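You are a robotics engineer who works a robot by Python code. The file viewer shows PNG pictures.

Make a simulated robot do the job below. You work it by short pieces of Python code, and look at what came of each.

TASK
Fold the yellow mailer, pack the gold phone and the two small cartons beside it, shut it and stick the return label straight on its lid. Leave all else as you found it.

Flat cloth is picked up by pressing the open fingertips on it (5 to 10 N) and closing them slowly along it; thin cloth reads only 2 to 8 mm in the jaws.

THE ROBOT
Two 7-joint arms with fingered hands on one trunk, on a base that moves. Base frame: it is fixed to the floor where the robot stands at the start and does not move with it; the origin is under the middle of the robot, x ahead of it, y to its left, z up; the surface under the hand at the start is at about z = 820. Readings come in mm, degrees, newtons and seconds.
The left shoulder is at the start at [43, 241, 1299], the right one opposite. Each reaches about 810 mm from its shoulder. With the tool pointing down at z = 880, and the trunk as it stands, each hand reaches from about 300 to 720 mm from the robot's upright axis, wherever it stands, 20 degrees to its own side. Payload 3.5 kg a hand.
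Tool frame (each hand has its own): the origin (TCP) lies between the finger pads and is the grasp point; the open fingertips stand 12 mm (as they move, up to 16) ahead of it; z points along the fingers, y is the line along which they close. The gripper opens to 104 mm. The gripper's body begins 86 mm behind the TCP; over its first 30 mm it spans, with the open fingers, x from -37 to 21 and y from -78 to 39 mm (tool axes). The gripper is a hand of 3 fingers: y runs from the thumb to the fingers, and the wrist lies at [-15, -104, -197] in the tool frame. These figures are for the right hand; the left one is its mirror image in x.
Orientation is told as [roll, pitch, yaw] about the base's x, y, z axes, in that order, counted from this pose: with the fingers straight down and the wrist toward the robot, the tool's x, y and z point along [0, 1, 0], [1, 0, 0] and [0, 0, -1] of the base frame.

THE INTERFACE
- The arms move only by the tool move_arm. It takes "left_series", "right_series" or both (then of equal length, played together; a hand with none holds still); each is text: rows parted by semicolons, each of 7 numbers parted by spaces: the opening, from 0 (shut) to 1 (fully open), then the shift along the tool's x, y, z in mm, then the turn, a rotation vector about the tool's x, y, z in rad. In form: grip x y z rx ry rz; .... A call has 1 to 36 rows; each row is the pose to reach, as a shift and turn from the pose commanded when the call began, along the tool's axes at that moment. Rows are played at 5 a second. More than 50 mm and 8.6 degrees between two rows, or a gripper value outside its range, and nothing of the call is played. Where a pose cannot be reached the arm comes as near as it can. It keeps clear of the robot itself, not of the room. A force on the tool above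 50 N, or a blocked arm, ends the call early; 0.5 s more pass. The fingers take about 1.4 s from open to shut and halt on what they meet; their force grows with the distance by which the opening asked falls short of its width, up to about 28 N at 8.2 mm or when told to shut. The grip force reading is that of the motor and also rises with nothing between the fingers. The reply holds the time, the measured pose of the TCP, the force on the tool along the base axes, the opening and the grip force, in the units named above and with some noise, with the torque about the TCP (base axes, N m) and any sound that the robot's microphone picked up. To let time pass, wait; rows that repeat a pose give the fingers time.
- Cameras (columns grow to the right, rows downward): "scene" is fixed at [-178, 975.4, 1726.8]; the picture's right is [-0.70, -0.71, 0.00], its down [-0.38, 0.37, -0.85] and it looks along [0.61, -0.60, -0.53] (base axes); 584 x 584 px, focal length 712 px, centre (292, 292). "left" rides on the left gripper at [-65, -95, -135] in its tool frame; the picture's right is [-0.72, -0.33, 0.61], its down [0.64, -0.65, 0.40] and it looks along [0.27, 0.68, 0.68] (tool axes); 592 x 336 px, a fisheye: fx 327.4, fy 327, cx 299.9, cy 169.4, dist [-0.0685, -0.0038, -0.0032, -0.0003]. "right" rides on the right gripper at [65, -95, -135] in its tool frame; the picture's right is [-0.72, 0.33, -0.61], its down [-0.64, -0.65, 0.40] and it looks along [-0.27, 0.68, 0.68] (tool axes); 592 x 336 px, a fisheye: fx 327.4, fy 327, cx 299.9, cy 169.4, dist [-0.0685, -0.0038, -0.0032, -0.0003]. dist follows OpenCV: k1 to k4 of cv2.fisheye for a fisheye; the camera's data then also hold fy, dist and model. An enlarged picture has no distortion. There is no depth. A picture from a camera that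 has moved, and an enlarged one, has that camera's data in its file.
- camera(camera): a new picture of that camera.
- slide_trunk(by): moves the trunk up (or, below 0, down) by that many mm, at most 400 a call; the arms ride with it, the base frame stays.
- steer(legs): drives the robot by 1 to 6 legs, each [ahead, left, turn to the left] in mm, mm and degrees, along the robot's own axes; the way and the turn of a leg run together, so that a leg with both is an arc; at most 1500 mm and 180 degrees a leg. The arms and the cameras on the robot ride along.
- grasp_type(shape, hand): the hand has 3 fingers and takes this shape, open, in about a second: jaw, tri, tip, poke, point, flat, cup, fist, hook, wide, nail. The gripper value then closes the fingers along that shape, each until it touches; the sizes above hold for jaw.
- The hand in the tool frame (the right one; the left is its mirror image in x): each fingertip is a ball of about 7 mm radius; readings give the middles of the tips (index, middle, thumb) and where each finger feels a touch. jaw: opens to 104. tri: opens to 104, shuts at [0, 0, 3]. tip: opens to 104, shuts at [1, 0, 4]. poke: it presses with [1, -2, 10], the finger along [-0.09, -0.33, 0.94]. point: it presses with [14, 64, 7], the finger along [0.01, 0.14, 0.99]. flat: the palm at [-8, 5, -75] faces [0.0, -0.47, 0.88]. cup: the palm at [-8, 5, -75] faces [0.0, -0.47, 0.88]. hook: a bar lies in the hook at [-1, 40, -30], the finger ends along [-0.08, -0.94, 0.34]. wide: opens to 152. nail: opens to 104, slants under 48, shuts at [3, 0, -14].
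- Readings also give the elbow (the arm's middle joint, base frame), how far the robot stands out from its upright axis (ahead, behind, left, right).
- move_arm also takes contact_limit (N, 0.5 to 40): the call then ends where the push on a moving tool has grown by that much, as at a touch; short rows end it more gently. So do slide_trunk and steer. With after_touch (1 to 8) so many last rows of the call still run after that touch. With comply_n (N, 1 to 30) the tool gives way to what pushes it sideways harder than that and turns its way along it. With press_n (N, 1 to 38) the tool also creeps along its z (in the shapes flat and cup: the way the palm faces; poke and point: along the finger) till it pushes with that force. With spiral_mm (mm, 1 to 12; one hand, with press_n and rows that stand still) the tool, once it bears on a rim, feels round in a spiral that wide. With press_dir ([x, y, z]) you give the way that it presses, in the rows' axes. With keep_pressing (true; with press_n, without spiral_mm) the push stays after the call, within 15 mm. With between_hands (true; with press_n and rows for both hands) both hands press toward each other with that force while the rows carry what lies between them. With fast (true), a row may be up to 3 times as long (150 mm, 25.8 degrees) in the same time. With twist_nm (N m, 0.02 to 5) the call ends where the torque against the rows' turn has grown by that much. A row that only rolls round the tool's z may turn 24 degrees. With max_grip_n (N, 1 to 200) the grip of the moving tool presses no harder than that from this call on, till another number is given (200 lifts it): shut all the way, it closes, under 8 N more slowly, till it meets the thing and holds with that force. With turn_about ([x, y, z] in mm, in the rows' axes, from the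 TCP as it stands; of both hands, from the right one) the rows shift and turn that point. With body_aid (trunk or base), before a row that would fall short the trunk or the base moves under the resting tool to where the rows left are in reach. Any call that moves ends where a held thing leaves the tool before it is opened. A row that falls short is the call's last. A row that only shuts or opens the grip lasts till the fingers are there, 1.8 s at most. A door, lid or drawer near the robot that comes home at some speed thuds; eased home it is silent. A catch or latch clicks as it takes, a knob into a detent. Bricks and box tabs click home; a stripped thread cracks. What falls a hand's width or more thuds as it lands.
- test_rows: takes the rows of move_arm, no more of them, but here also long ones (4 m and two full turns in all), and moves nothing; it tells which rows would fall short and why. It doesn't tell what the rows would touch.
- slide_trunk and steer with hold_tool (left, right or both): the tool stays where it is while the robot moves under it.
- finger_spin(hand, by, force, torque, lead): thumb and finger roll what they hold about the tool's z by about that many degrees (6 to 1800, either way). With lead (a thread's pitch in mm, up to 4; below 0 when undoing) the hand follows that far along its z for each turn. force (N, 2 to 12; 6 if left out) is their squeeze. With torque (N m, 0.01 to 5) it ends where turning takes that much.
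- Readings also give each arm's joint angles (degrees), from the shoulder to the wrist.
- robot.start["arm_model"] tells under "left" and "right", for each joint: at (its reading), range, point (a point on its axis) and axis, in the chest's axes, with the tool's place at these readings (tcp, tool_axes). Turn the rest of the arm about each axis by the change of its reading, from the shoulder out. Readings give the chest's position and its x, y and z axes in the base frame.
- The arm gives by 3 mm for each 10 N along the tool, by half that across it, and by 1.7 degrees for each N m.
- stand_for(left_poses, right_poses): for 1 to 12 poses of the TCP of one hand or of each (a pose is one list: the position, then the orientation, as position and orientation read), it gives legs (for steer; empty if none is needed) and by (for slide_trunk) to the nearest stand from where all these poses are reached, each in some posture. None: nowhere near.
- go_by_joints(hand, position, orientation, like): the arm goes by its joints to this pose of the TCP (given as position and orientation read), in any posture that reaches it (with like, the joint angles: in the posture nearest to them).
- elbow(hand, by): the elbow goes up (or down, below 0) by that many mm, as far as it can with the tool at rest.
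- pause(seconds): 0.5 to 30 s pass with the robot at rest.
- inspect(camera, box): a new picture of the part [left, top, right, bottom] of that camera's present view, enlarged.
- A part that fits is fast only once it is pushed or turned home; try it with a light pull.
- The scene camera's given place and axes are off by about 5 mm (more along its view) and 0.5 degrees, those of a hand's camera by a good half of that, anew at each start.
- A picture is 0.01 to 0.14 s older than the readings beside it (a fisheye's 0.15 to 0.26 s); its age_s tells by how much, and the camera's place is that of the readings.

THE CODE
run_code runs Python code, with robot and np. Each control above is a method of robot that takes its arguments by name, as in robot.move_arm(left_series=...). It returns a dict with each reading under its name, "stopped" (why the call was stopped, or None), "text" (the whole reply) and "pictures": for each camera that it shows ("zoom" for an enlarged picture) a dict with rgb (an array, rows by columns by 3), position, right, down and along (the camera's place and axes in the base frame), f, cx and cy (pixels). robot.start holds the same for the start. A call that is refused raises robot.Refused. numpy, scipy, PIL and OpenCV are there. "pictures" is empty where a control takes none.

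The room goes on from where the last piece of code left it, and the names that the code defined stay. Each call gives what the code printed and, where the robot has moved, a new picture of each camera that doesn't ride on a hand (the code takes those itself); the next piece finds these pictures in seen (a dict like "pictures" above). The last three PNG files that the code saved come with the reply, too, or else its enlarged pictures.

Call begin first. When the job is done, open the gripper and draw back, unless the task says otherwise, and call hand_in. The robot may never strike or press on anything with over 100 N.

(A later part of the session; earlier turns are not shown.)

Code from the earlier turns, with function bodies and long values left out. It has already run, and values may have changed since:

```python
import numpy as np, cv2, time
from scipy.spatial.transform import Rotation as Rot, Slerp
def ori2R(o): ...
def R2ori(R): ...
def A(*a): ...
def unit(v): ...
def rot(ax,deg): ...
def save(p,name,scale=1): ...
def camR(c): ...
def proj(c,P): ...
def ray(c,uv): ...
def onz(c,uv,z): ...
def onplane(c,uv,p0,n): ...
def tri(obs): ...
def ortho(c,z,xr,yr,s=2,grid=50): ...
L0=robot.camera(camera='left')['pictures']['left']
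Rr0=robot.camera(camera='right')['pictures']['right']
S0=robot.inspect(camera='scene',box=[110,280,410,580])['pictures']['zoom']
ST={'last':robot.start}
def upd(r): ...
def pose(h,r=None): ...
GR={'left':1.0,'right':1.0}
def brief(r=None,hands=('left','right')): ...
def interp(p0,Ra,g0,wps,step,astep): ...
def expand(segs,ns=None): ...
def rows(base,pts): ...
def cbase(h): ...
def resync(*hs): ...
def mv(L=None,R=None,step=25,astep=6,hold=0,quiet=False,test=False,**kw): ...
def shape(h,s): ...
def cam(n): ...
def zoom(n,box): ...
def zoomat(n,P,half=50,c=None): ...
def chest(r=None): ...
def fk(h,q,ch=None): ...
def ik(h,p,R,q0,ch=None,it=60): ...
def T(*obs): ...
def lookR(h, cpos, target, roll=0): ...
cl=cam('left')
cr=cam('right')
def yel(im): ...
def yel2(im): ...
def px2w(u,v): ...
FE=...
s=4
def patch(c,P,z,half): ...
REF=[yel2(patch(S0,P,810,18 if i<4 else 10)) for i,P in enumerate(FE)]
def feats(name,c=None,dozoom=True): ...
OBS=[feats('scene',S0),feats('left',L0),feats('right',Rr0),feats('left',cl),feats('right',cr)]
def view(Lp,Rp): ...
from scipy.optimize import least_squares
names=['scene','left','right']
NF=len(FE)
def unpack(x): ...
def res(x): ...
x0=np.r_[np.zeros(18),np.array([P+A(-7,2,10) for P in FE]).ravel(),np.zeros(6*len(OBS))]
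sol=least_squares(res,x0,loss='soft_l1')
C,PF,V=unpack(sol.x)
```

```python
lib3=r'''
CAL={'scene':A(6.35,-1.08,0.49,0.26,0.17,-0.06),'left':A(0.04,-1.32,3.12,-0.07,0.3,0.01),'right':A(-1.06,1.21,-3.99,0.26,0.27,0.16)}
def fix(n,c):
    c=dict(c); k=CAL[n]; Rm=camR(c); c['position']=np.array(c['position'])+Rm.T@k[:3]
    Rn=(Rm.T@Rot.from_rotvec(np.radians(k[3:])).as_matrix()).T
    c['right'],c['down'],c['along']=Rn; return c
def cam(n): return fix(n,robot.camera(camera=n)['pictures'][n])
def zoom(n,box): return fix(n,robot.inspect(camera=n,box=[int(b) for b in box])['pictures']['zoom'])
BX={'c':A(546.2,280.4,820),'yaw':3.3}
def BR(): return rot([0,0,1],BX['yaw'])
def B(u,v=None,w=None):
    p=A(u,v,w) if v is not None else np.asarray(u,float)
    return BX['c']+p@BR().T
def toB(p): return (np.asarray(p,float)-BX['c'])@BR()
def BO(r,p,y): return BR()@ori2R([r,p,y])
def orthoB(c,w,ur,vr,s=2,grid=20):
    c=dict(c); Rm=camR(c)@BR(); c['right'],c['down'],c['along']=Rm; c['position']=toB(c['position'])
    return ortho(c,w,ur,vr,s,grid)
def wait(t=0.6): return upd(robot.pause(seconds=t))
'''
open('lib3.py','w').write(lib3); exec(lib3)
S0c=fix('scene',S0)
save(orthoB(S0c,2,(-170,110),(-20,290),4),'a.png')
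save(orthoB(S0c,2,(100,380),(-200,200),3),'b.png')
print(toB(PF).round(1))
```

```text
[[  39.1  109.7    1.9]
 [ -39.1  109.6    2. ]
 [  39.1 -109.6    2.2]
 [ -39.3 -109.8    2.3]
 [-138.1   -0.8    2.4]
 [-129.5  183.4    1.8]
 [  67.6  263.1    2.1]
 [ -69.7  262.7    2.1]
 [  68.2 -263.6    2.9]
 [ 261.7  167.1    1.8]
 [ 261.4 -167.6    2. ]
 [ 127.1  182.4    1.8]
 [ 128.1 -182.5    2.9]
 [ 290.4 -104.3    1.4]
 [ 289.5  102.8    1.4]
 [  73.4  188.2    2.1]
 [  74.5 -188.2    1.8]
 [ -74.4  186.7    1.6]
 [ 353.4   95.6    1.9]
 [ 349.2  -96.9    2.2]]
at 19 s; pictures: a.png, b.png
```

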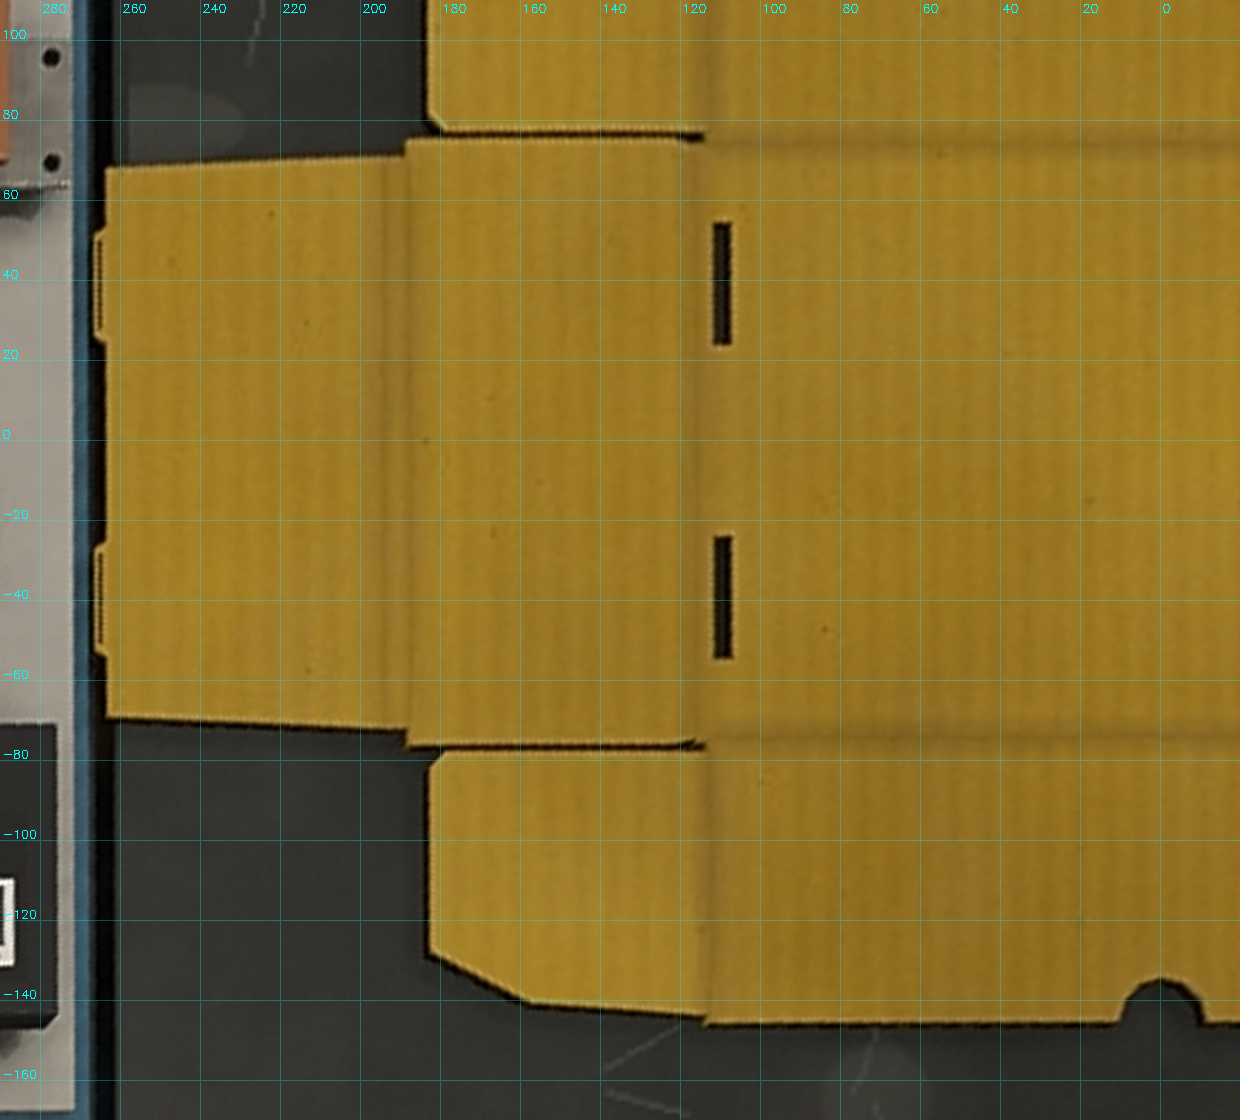

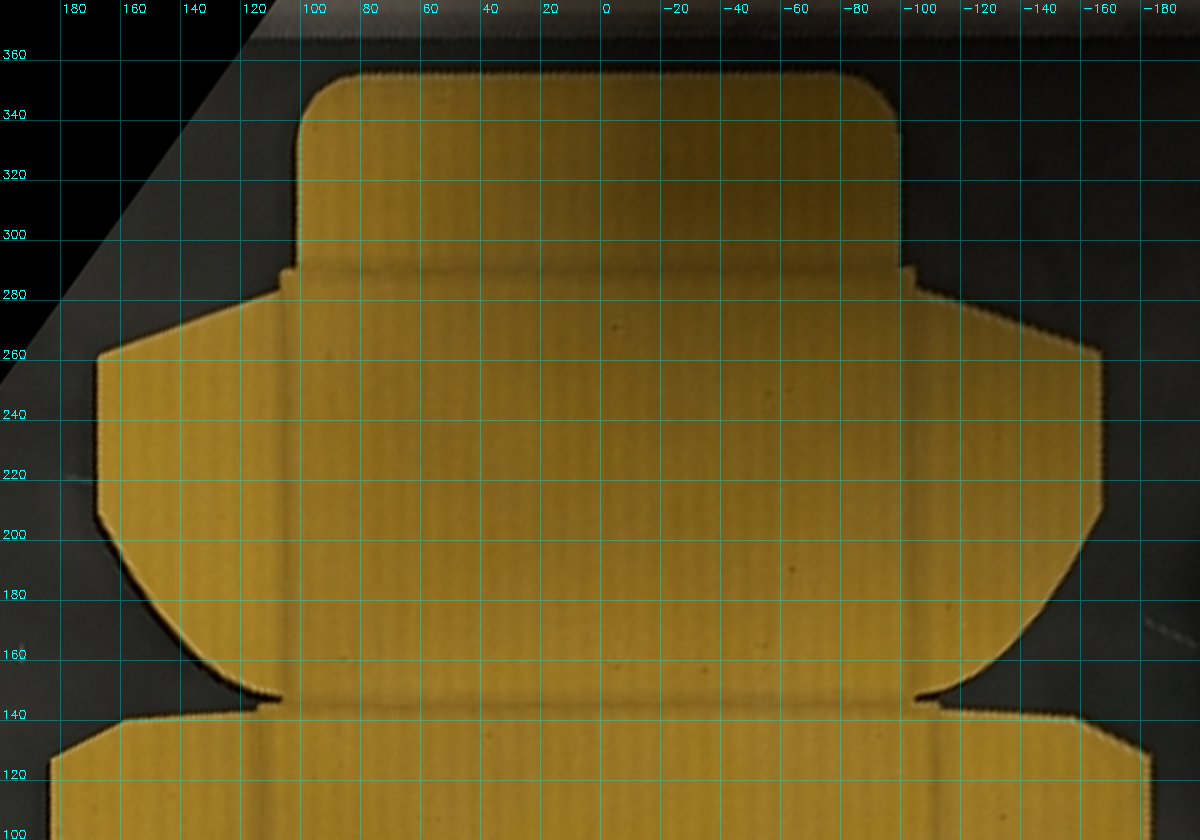

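```python
r=shape('right','nail'); print(r['right_fingertips'],r['right_opening'])
pR=B(-60,-90,110); RR=BO(0,0,0)
pl,Rl=lookR('left',B(-70,170,190),pR+A(0,0,20),0)
print(toB(pl),R2ori(Rl))
mv(L=(B(-60,150,120),BO(0,0,-70)),R=(pR,RR,1.0))
for g in (0.7,0.5,0.4,0.3,0.2,0.1,0.0):
    r=mv(R=(None,None,g),hold=2,quiet=True); print(g,r['right_opening'],r['right_fingertips'],r['right_finger_force'])
mv(R=(None,None,0.3),hold=2,quiet=True); wait()
c=cam('left'); save(c,'a.png',2); save(zoomat('left',pR+A(0,0,30),60),'b.png',1.5); save(cam('right'),'c.png',2)
```

```text
[[0.3, 57.9, 2.1], [-9.0, -2.8, -41.6], [0.1, -59.4, 2.4]] 97.8
[-73.76500706   7.30662763 119.34809764] [-60.35663728 -25.37844275 -56.46268796]
L p [477.4, 425.6, 941.1] o [0.2, 0.0, -66.7] F [0.0, 0.1, 0.0] op 103.8 gf 0.1 q [46, 35, -48, 88, 73, -66, -36]
R p [490.7, 185.1, 929.6] o [0.0, 0.1, 3.3] F [-0.1, -0.3, -0.2] op 97.8 gf 0.1 q [34, 18, -46, 103, 7, -85, 47]
  > left joints allow a turn about the tool's z of: [90.0, -140.0]
  > right joints allow a turn about the tool's z of: [70.0, -150.0]
0.7 71.5 [[-0.4, 43.6, 3.7], [-9.1, -4.0, -46.9], [0.0, -44.7, 3.0]] 0.2
0.5 52.7 [[0.0, 30.6, -11.2], [-9.3, -3.0, -47.6], [-0.4, -32.2, -10.3]] 0.1
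0.4 41.8 [[0.5, 27.9, -13.2], [-9.3, -3.0, -47.6], [0.7, -28.7, -15.2]] 0.0
0.3 31.6 [[2.8, 22.9, -14.1], [-9.2, -3.7, -47.5], [1.5, -23.6, -14.8]] 0.1
0.2 20.3 [[3.5, 17.1, -13.7], [-9.2, -3.7, -47.5], [1.9, -18.4, -14.8]] 0.1
0.1 10.3 [[3.3, 13.3, -14.4], [-9.2, -3.7, -47.5], [2.7, -12.5, -15.2]] 0.2
0.0 0.0 [[3.7, 3.3, -13.9], [-9.5, -4.3, -51.3], [1.9, -5.3, -15.2]] 28.3
at 35 s; pictures: scene, a.png, b.png, c.png
```

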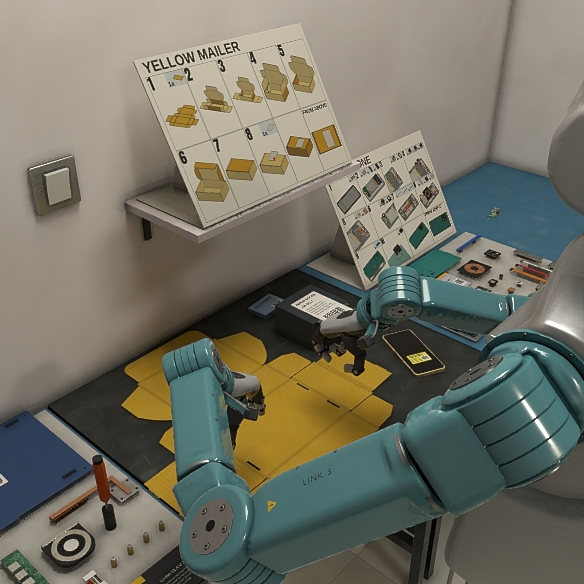

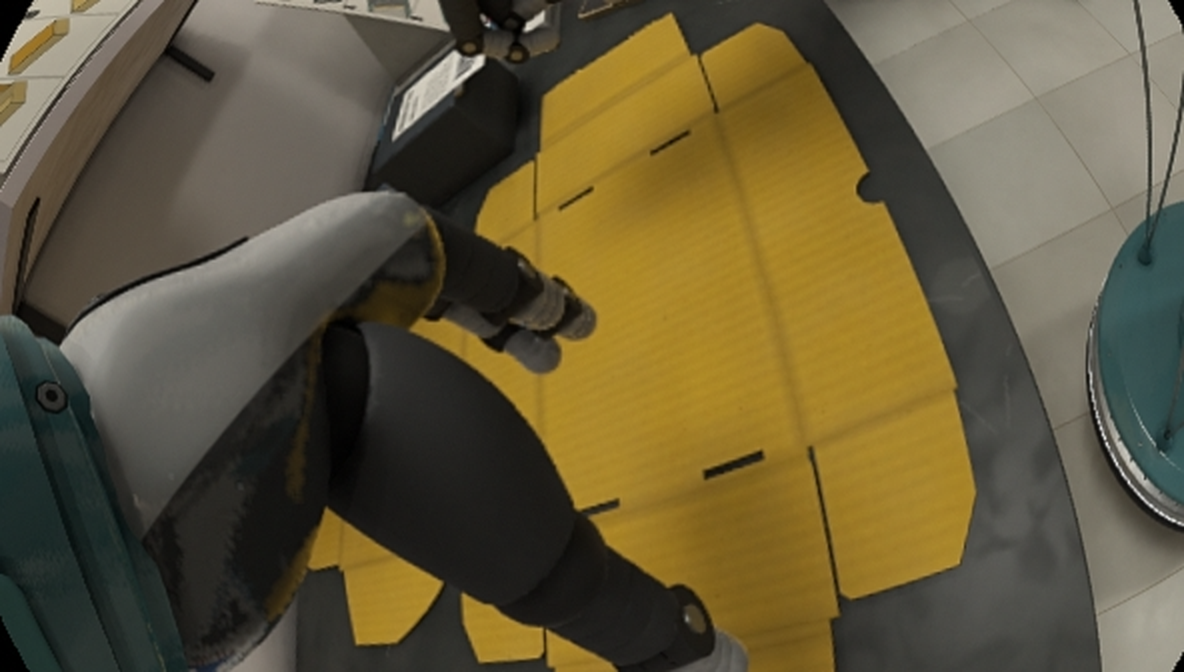

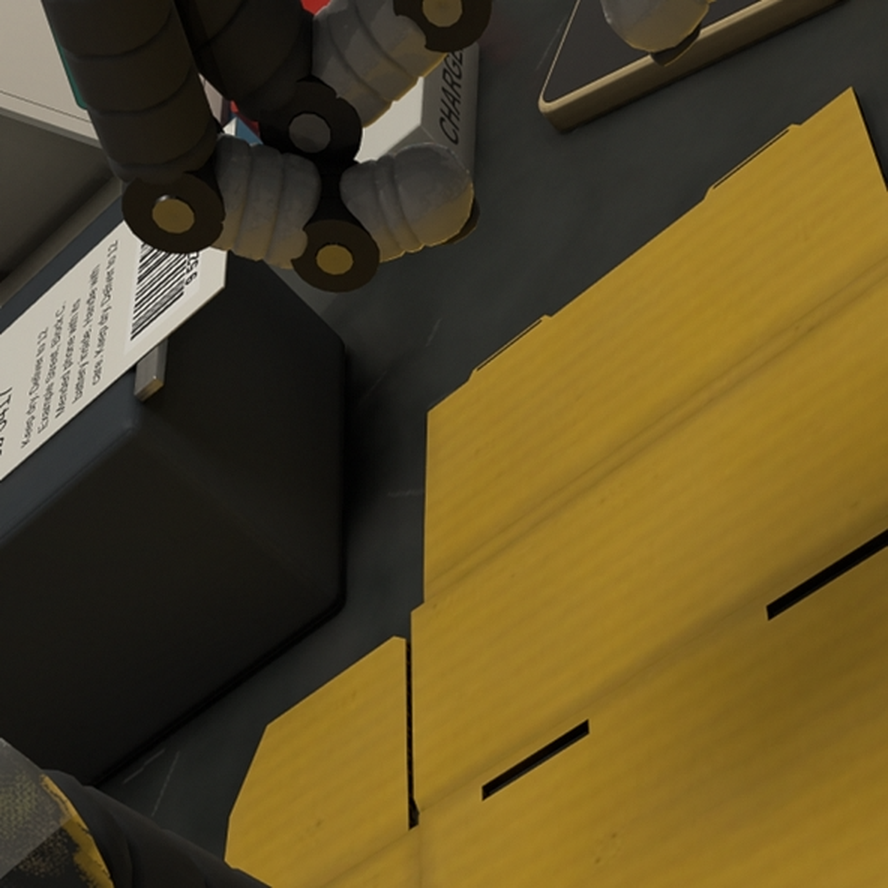

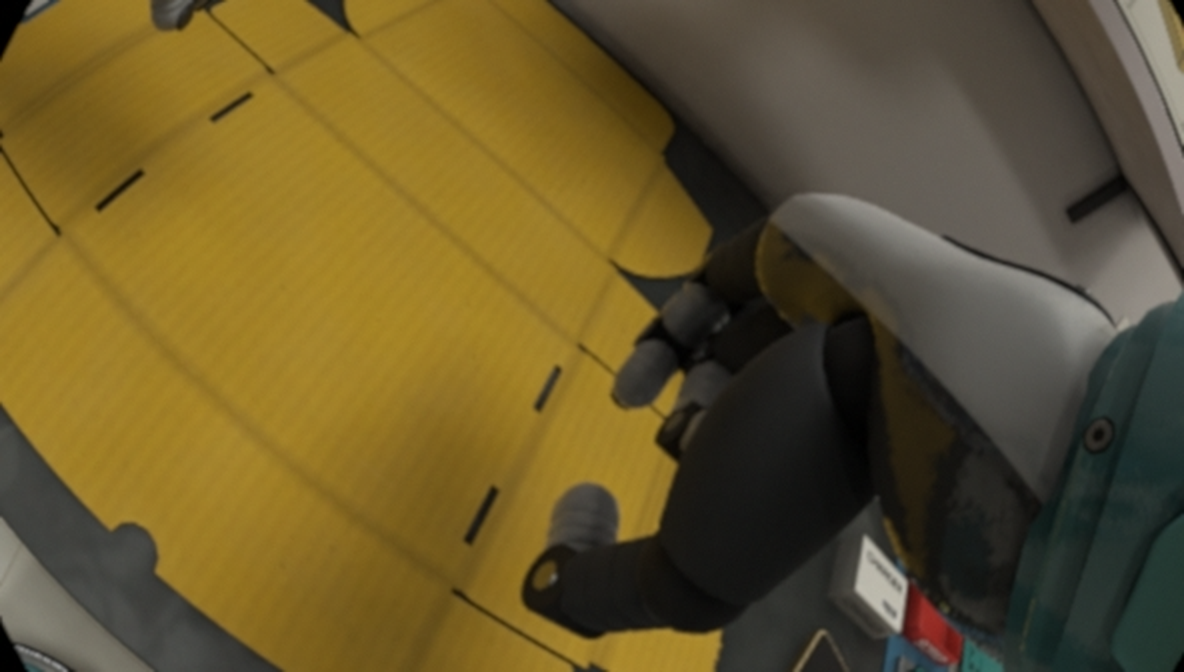

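```python
pR=B(-40,-110,150); RR=BO(0,0,0)
mv(R=(pR,RR),quiet=True)
Rl=BR()@rot([0,0,1],-108)@ori2R([0,-35,0])
off=A(-65,-95,-135); cp=B(-60,260,200); pl=cp-Rl@off; print(toB(pl), Rl@unit([.27,.68,.68]))
mv(L=(pl,Rl),test=True)
```

```text
[-46.15691416  92.26021886 143.90423547] [ 0.02086348 -0.98570497 -0.16718379]
every row is in reach
left fingertips at the last pose, as now bent (base frame): [[478.0, 324.0, 994.0], [494.0, 319.0, 994.0], [508.0, 416.0, 928.0]]
at 36 s; pictures: scene
```

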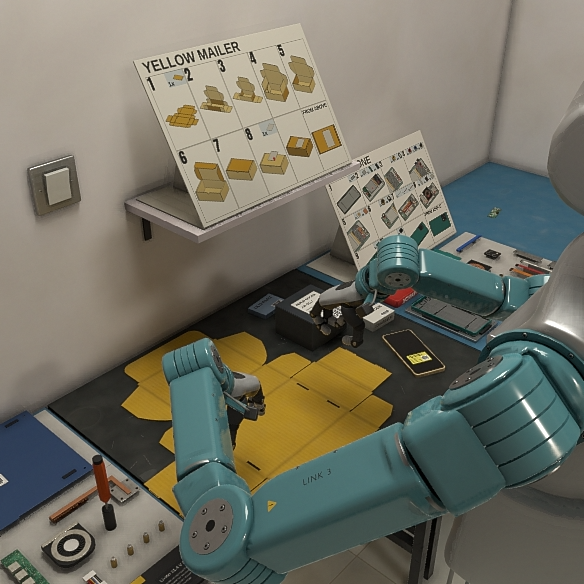

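```python
Rl=BR()@rot([0,0,1],-88)@ori2R([0,-25,0])
cp=B(-50,260,200); pl=cp-Rl@off
mv(L=(pl,Rl)); wait()
def sideview(c,h,xoff=0,yr=(-170,130),zr=(-230,30),s=3):
    p,Rm=pose(h); c=dict(c)
    M=np.array([-Rm[:,2],-Rm[:,1],np.cross(Rm[:,2],Rm[:,1])]).T   # x'=-z, y'=-y
    c['right'],c['down'],c['along']=camR(c)@M; c['position']=(c['position']-p)@M
    return ortho(c,xoff,(-zr[1],-zr[0]),(-yr[1],-yr[0]),s,20)
c=cam('left'); save(c,'a.png',2)
z=zoomat('left',pose('right')[0]+A(-20,0,90),135); save(sideview(z,'right'),'b.png')
z=zoomat('left',pose('right')[0]+A(0,0,20),60); save(sideview(z,'right',0,(-70,70),(-70,20),8),'c.png')
```

```text
L p [557.5, 401.4, 938.3] o [-0.1, -24.6, -84.4] F [-0.3, 0.0, 0.2] op 103.8 gf 0.0 q [65, 9, -37, 14, 101, -80, -104]
  > left joints allow a turn about the tool's z of: [0.0, 0.0]
at 38 s; pictures: scene, a.png, b.png, c.png
```

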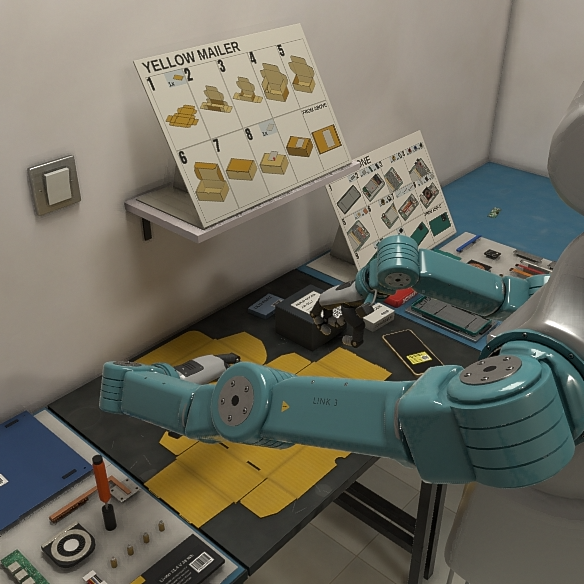

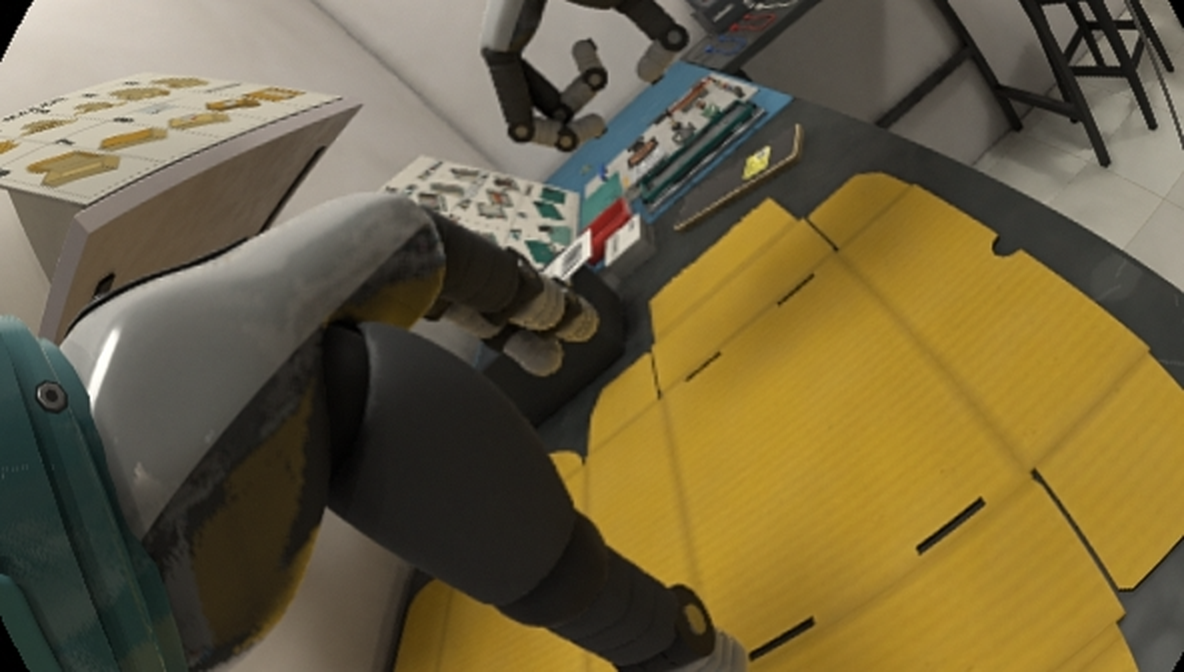

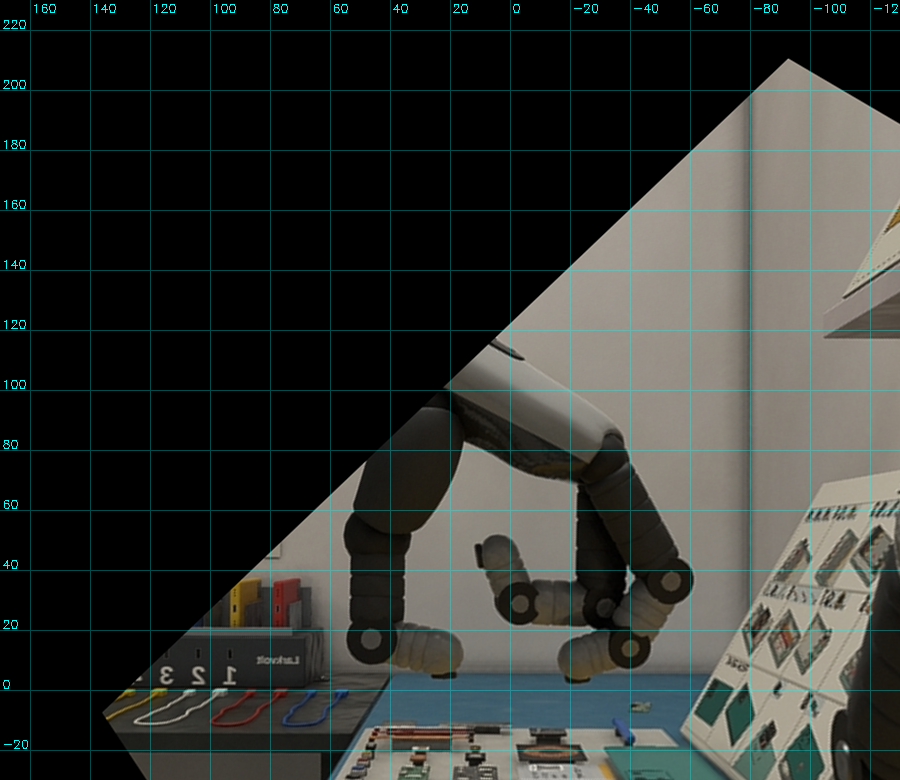

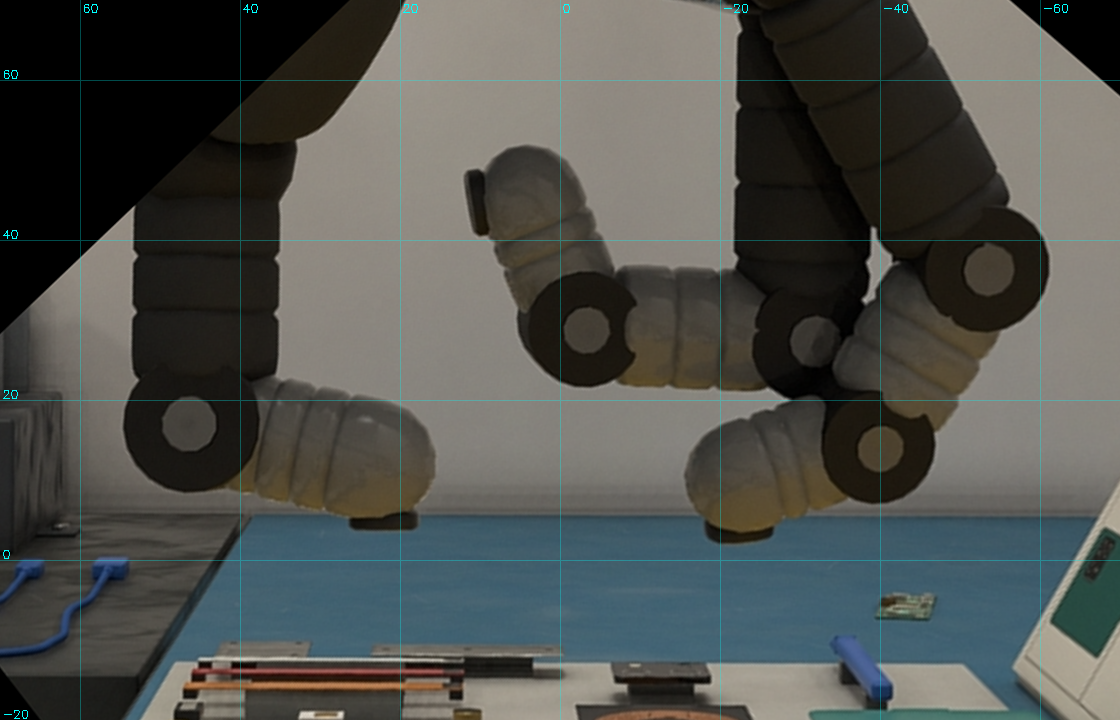

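```python
mv(R=(B(-20,-130,95),None),quiet=True)
ims=[]
def sv(label):
    wait(0.5); z=zoomat('left',pose('right')[0]+A(-10,0,70),110)
    im=sideview(z,'right',0,(-130,130),(-190,30),2); cv2.putText(im,label,(200,40),0,.8,(255,0,0),2); ims.append(im)
    print(label,ST['last']['right_fingertips'],ST['last']['right_opening'])
shape('right','jaw'); sv('jaw1')
mv(R=(None,None,.4),hold=1,quiet=True); sv('jaw.4')
mv(R=(None,None,.0),hold=1,quiet=True); sv('jaw0')
for s_ in ('poke','point','flat','hook'):
    shape('right',s_); sv(s_)
shape('right','tip'); mv(R=(None,None,.0),hold=1,quiet=True); sv('tip0')
shape('right','wide'); sv('wide1')
save(np.vstack([np.hstack(ims[0:2]),np.hstack(ims[2:4])]),'a.png')
save(np.vstack([np.hstack(ims[4:6]),np.hstack(ims[6:8])]),'b.png')
save(ims[8],'c.png')
```

```text
jaw1 [[6.0, 58.0, 2.5], [-10.8, 58.8, 3.9], [-0.3, -58.6, 1.3]] 96.5
jaw.4 [[6.6, 27.9, 4.0], [-11.3, 28.3, 4.1], [1.0, -29.2, 3.9]] 41.3
jaw0 [[5.6, 3.6, 4.3], [-9.2, -0.6, 3.0], [-0.5, -2.7, 0.6]] 0.0
poke [[1.7, 1.8, 4.2], [-9.8, -2.9, -47.2], [5.7, -3.0, -41.1]] 0.0
point [[14.5, 63.2, 0.7], [-10.5, -7.5, -56.9], [17.8, 31.2, -27.4]] 0.0
flat [[11.9, 95.6, -25.7], [-11.2, 105.9, -20.2], [40.8, 56.1, -46.6]] 96.0
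hook [[8.7, 33.5, -15.7], [-10.5, 37.2, -9.9], [49.5, 49.6, -42.0]] 39.9
tip0 [[1.9, 4.8, 3.7], [-9.3, -4.0, -50.4], [-3.6, -2.5, 1.9]] 0.0
wide1 [[5.0, 82.2, -13.5], [-11.2, 82.5, -14.0], [1.1, -84.6, -14.5]] 151.5
at 64 s; pictures: scene, a.png, b.png, c.png
```

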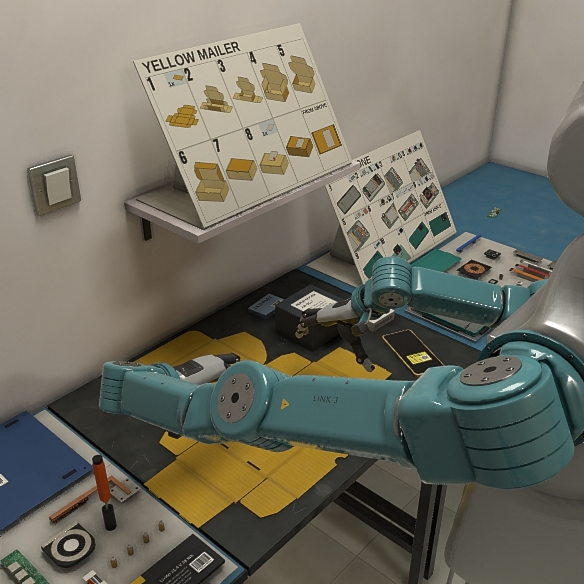

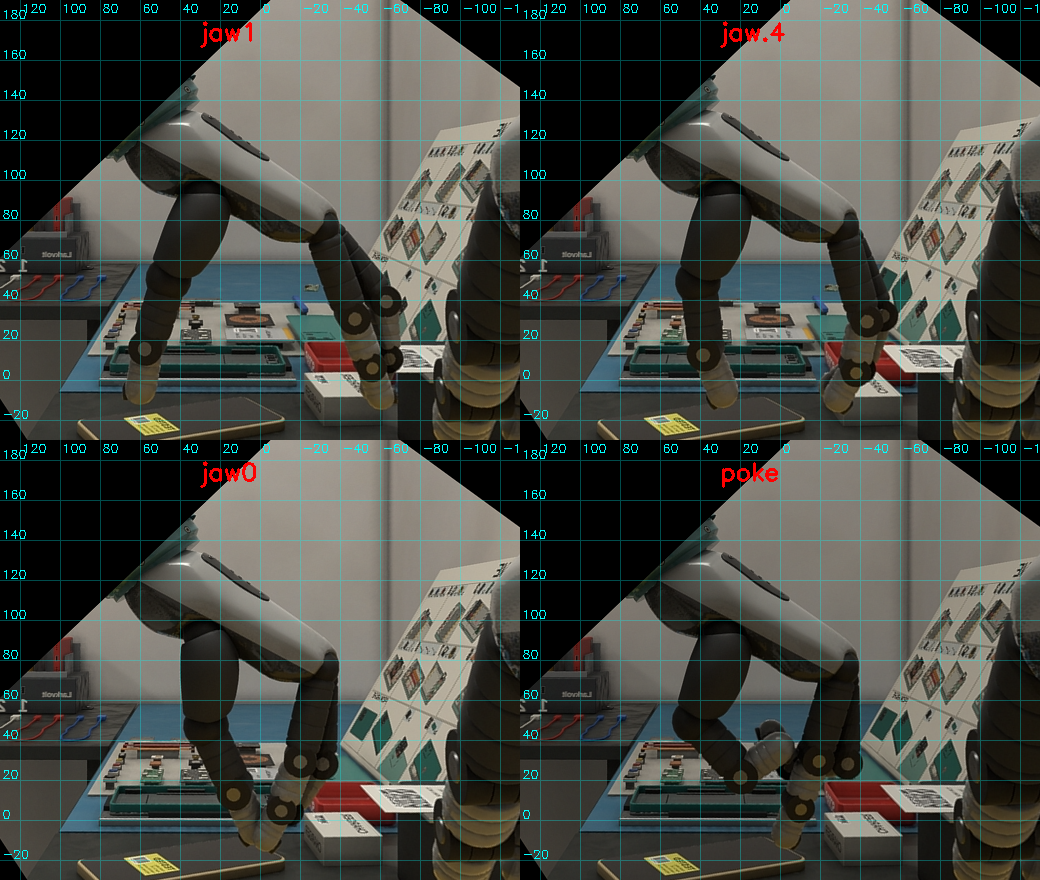

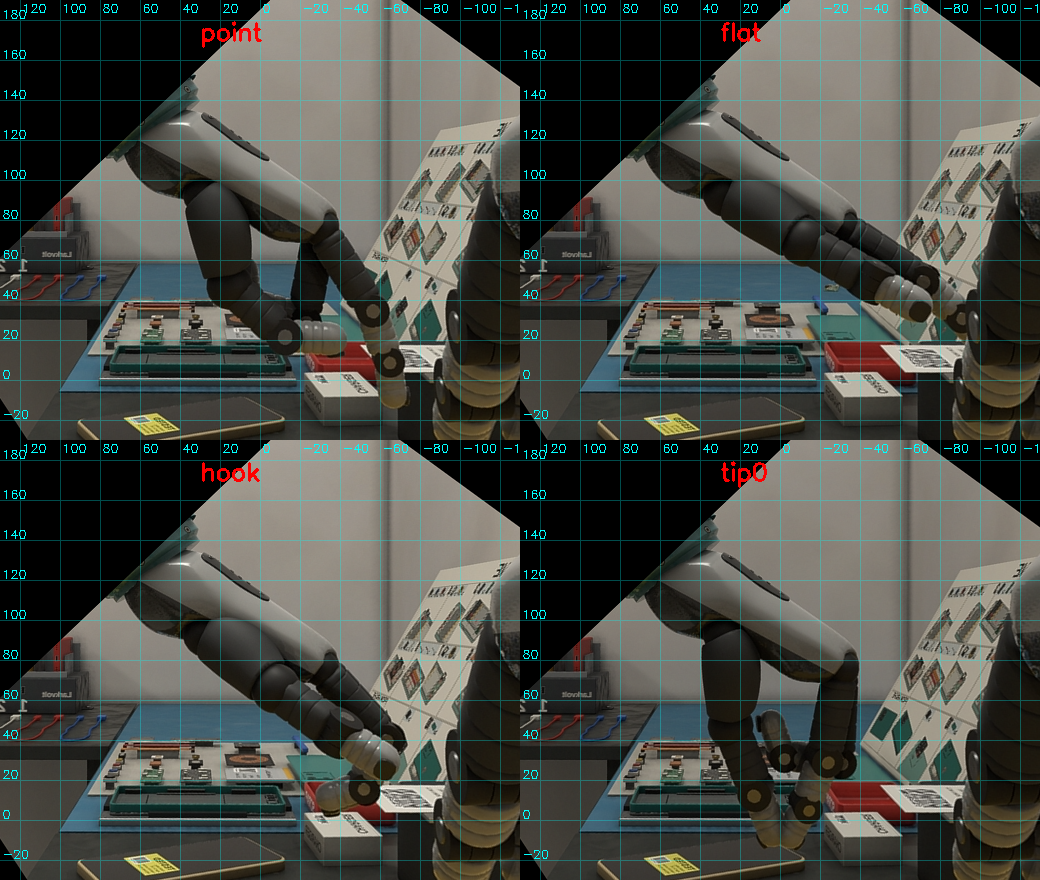

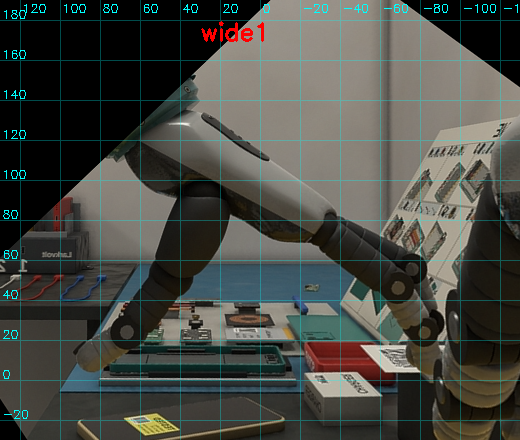

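```python
mv(L=[(B(-30,130,150),BO(0,-10,-70)),(B(-30,100,110),BO(0,5,-40))],R=[(B(-60,-110,110),None),(B(-100,-90,90),BO(0,0,0))])
shape('left','poke'); shape('right','nail')
mv(R=(None,None,0.4),hold=2)
r=mv(L=(B(-25,75,30),BO(0,5,-40)))
print(r['left_fingertips'])
r=mv(L=(B(-25,75,5),None),step=3,contact_limit=3)
print(toB(pose('left')[0]),r['text'])
```

```text
L p [509.5, 378.9, 930.9] o [0.5, 5.2, -36.3] F [-0.1, -1.2, 0.2] op 103.8 gf 0.1 q [49, 25, -54, 88, 45, -67, 8]
R p [452.1, 183.9, 908.9] o [0.0, 0.0, 3.4] F [0.4, 1.2, 0.0] op 151.5 gf 0.0 q [27, 20, -48, 109, 3, -85, 50]
  > left joints allow a turn about the tool's z of: [70.0, -130.0]
  > right joints allow a turn about the tool's z of: [60.0, -220.0]
R p [452.2, 183.6, 908.8] o [0.0, 0.0, 3.4] F [-0.1, -0.3, 0.2] op 42.6 gf 0.2 q [27, 20, -47, 109, 3, -85, 50]
  > right joints allow a turn about the tool's z of: [60.0, -220.0]
L p [517.1, 357.4, 850.2] o [0.2, 5.5, -36.4] F [-1.3, 0.7, -0.2] op 0.1 gf 0.1 q [46, 17, -57, 72, 41, -56, 3]
  > left joints allow a turn about the tool's z of: [50.0, -100.0]
[[-2.7, -0.7, 2.8], [8.8, -4.2, -47.0], [-6.1, -3.2, -40.8]]
STOPPED: stopped in row 7 (left hand): the force on the tool changed by as much as was asked; the commanded pose now lies on the row's line, as far along as the tool got
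L p [517.1, 354.7, 834.3] o [0.4, 5.4, -36.3] F [-0.7, 0.7, 1.5] op 0.1 gf 0.1 q [45, 16, -57, 69, 41, -53, 2]
  > left_touch: [[-5.3, 2.8, 11.2], -, -]
  > left joints allow a turn about the tool's z of: [50.0, -100.0]
  > stopped in row 7 (left hand): the force on the tool changed by as much as was asked; the commanded pose now lies on the row's line, as far along as the tool got
[-24.77473966  75.85191016  14.3       ] time_s: 74.0
left_position: [517.1, 354.7, 834.3]
left_orientation: [0.4, 5.4, -36.3]
left_contact_force: [-0.7, 0.7, 1.5]
left_ft_torque: [0.03, 0.0, 0.01]
left_opening: 0.1
left_finger_force: 0.1
left_shape: poke
left_fingertips: [[-2.7, -0.7, 2.8], [8.8, -4.2, -47.0], [-6.1, -3.2, -40.8]]
left_touch: [[-5.3, 2.8, 11.2], -, -]
left_joint angles: [44.8, 16.3, -57.1, 69.1, 40.6, -53.3, 2.1]
left_elbow: [226.7, 568.8, 1087.6]
right_position: [452.1, 183.6, 908.9]
right_orientation: [0.0, 0.0, 3.4]
right_contact_force: [0.3, -0.2, -0.2]
right_ft_torque: [-0.02, 0.0, 0.04]
right_opening: 42.2
right_finger_force: 0.0
right_shape: nail
right_fingertips: [[0.6, 28.0, -13.9], [-9.4, -4.0, -47.1], [1.3, -29.1, -14.6]]
right_joint angles: [27.3, 20.0, -47.4, 109.1, 3.2, -85.3, 50.0]
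right_elbow: [186.7, -58.7, 1042.0]
left joints allow a turn about the tool's z of: [50.0, -100.0]
trunk travel left (down, up): [-395.0, 359.0]
robot x, y, heading: [-7.9, 259.1, 2.9]
stands out: [580.0, 240.0, 380.0, 393.0]
chest position: [16.9, 259.0, 1300.1]
chest axes: [[0.9966, 0.0523, -0.0642], [-0.0524, 0.9986, 0.0], [0.0641, 0.0033, 0.9979]]
stopped in row 7 (left hand): the force on the tool changed by as much as was asked; the commanded pose now lies on the row's line, as far along as the tool got
at 74 s; pictures: scene
```

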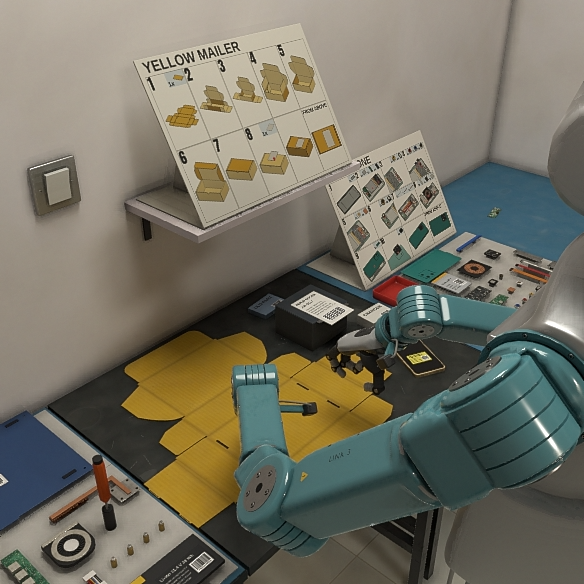

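```python
def press(h,n,keep=True,rows_=4,**kw):
    s='; '.join(['%.3f 0 0 0 0 0 0'%GR[h]]*rows_)
    r=upd(robot.move_arm(**{h+'_series':s},press_n=n,keep_pressing=keep,**kw)); resync(h); return r
def pressdown(h,n,keep=True,rows_=4):
    d=pose(h)[1].T@A(0,0,-1); return press(h,n,keep,rows_,press_dir=[float(x) for x in d])
r=pressdown('left',8); brief(r,('left',))
def tipsB(h):
    p,Rm=pose(h); return toB(p+np.array(ST['last'][h+'_fingertips'])@Rm.T).round(1)
def at(pB,Rm,tool): return B(pB)-Rm@np.asarray(tool,float)
TH=A(1.3,-29.1,-14.6)
Rn=BO(0,-6,0)
mv(R=(at((-163,-60,25),Rn,TH),Rn))
r=mv(R=(at((-163,-60,3),Rn,TH),Rn),step=2,contact_limit=2.5); print(tipsB('right'))
wait(); save(zoomat('right',B(-146,-60,2),60),'a.png',1.3); save(cam('left'),'b.png',2)
```

```text
L p [519.2, 356.2, 832.9] o [0.4, 5.2, -36.3] F [-0.2, -0.6, 6.4] op 0.1 gf 0.1 q [45, 16, -57, 69, 41, -53, 2]
  > left_touch: [[-4.8, 2.1, 10.2], -, -]
  > left joints allow a turn about the tool's z of: [40.0, -100.0]
R p [418.0, 210.1, 833.6] o [-0.1, -6.1, 3.3] F [0.3, 0.3, 0.1] op 42.2 gf 0.1 q [18, 17, -54, 102, -14, -72, 59]
  > left_touch: [[-4.9, 3.0, 11.8], -, -]
  > right joints allow a turn about the tool's z of: [50.0, -230.0]
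STOPPED: stopped in row 11 (right hand): the force on the tool changed by as much as was asked; the commanded pose now lies on the row's line, as far along as the tool got
R p [418.4, 211.8, 816.8] o [-0.1, -6.0, 3.3] F [0.4, -0.1, -0.1] op 42.2 gf 0.0 q [17, 17, -54, 98, -16, -69, 60]
  > left_touch: [[-6.3, -6.2, 8.3], -, -]
  > right_touch: [-, -, [-3.4, -31.4, -6.2]]
  > right joints allow a turn about the tool's z of: [40.0, -230.0]
  > stopped in row 11 (right hand): the force on the tool changed by as much as was asked; the commanded pose now lies on the row's line, as far along as the tool got
[[-105.1  -60.5   13.5]
 [-140.4  -70.4   43.2]
 [-162.   -59.8    8.3]]
at 81 s; pictures: scene, a.png, b.png
```

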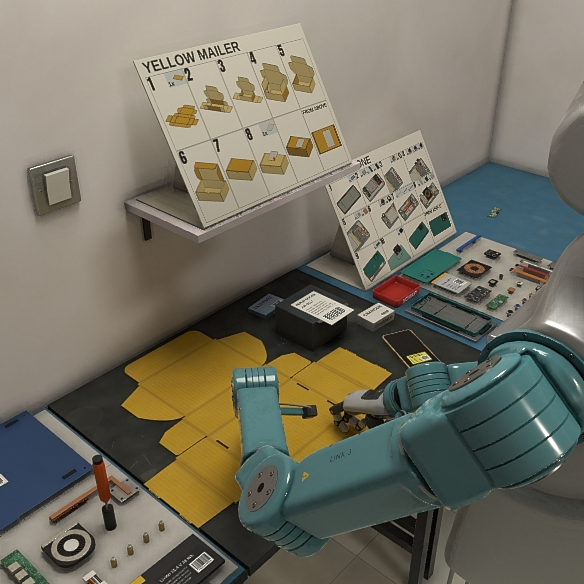

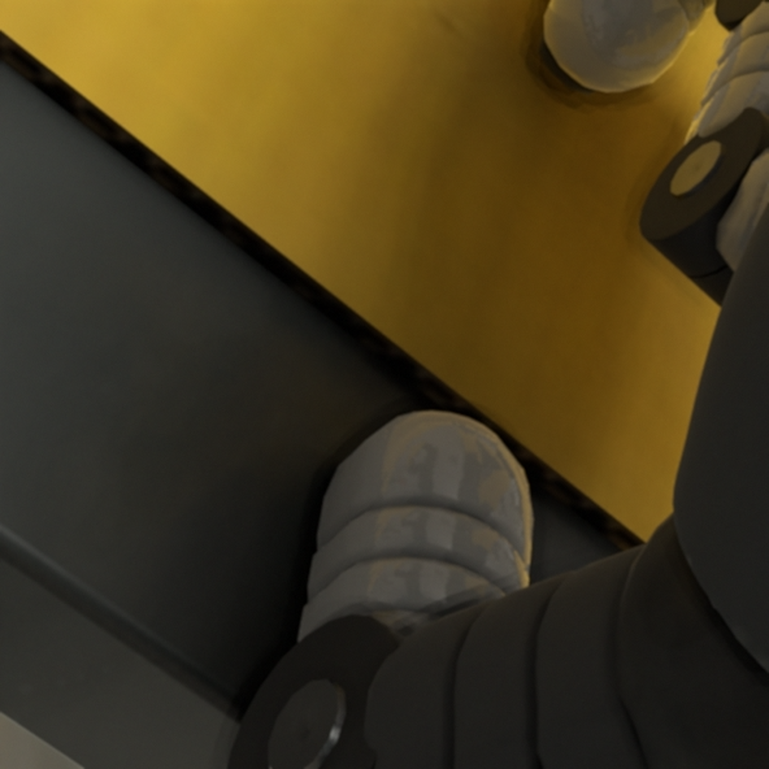

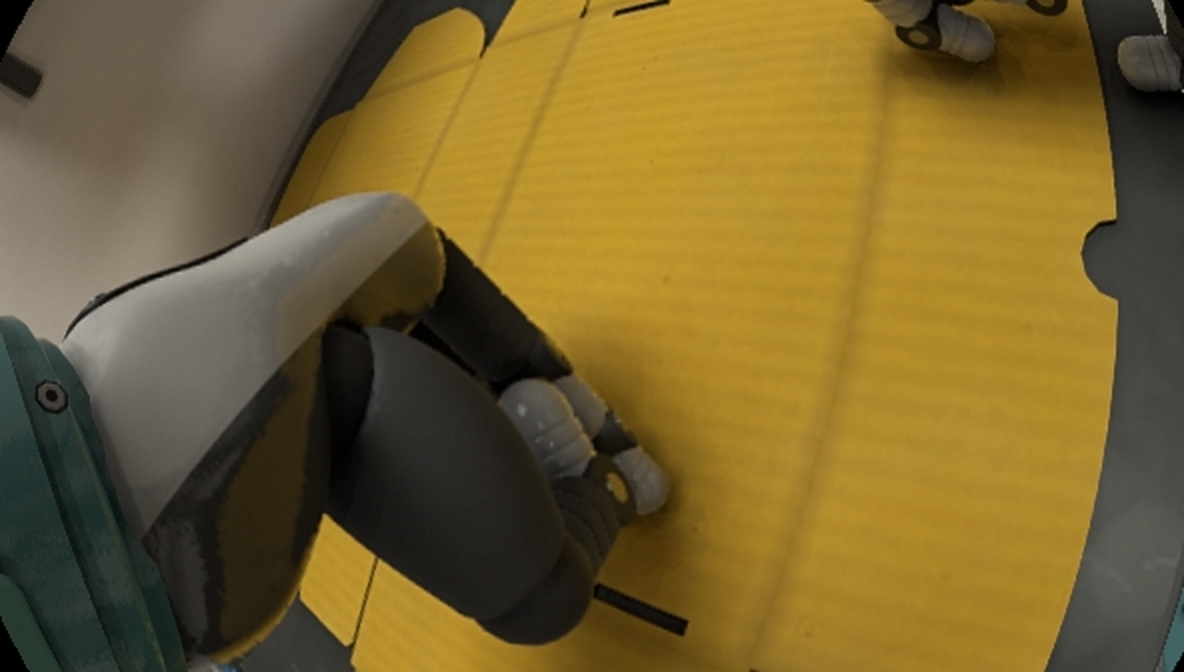

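```python
def slide(h,dB,n=2.0,step=2,**kw):
    p,Rm=cbase(h); d=Rm.T@A(0,0,-1)
    r=mv(**{h[0].upper():(p+BR()@np.asarray(dB,float),None)},step=step,press_n=n,press_dir=[float(x) for x in d],quiet=True,**kw)
    print(tipsB(h)[[0,2]].tolist(),'F',r[h+'_contact_force'],'touch',r.get(h+'_touch')); return r
for i in range(4):
    r=slide('right',(4,0,0))
    print('   L',r['left_contact_force'])
wait(); save(zoomat('right',B(-146,-60,2),60),'a.png',1.3); save(zoomat('left',B(-146,-60,2),50),'b.png',1.3)
```

```text
[[-102.2, -62.7, 12.5], [-159.1, -61.8, 7.4]] F [-0.4, 0.2, 2.3] touch [None, None, [-3.6, -31.2, -7.1]]
   L [0.4, -0.5, 8.0]
[[-97.7, -62.2, 12.5], [-154.5, -60.8, 6.6]] F [-0.1, 0.5, 1.2] touch [None, None, [-1.7, -32.3, -7.7]]
   L [1.8, -0.3, 7.3]
[[-92.8, -60.3, 12.1], [-149.3, -60.5, 7.2]] F [-2.2, -1.0, 0.9] touch [None, None, [-2.1, -27.2, -6.3]]
   L [1.0, -0.2, 9.0]
[[-90.5, -62.0, 12.6], [-147.0, -62.2, 7.7]] F [-2.9, -0.3, 3.5] touch [None, None, [-1.9, -28.2, -6.7]]
   L [0.6, 0.2, 8.3]
at 85 s; pictures: scene, a.png, b.png
```

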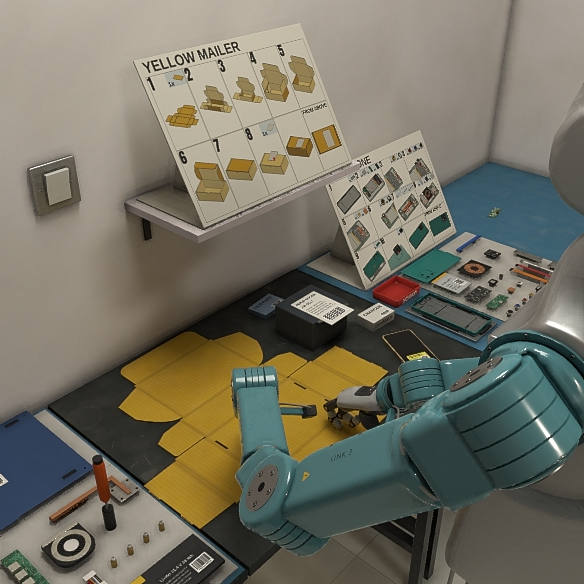

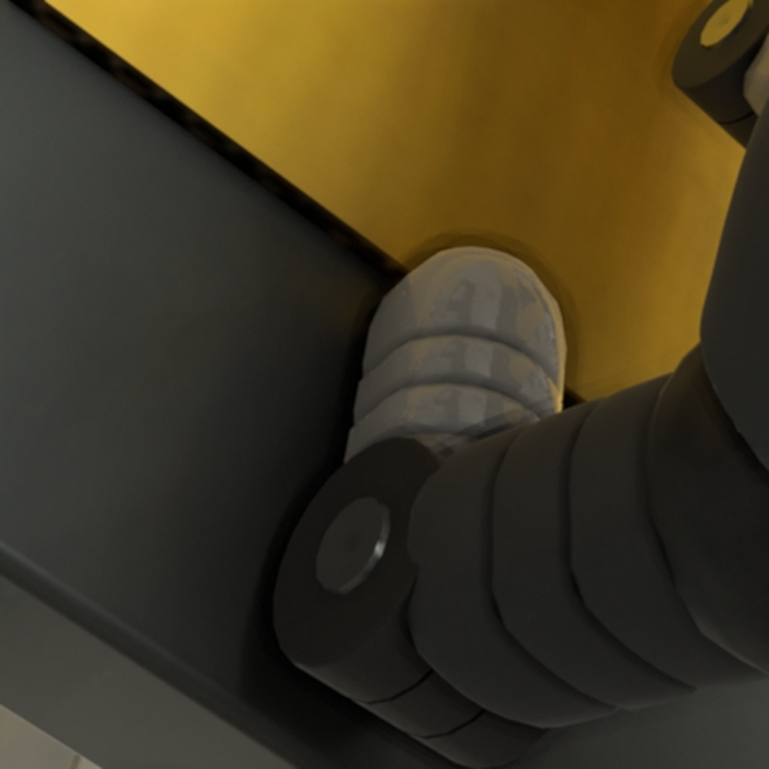

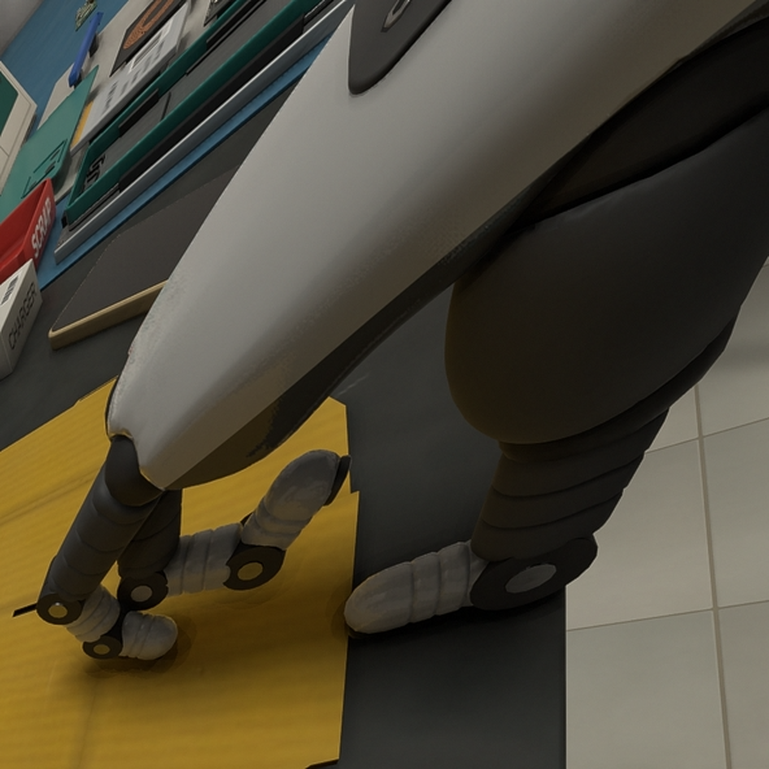

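```python
p,Rm=pose('right')
r=mv(R=(p+BR()@A(1,0,6),None),step=1.5,hold=2); print(tipsB('right'),r.get('right_mean force'))
wait(); save(zoomat('right',B(-146,-60,2),60),'a.png',1.3); save(zoomat('left',B(-146,-60,2),30),'b.png',1.3)
```

```text
R p [435.2, 212.8, 821.1] o [0.0, -6.0, 3.3] F [-0.5, -1.0, 0.7] op 43.0 gf 0.1 q [19, 16, -53, 97, -14, -68, 59]
  > left_touch: [[-6.5, -8.0, 7.6], -, -]
  > right joints allow a turn about the tool's z of: [50.0, -180.0]
[[ -88.3  -60.5   17.9]
 [-123.6  -70.5   47.5]
 [-144.3  -59.2   14.5]] [-0.32, 0.09, -0.19]
at 88 s; pictures: scene, a.png, b.png
```

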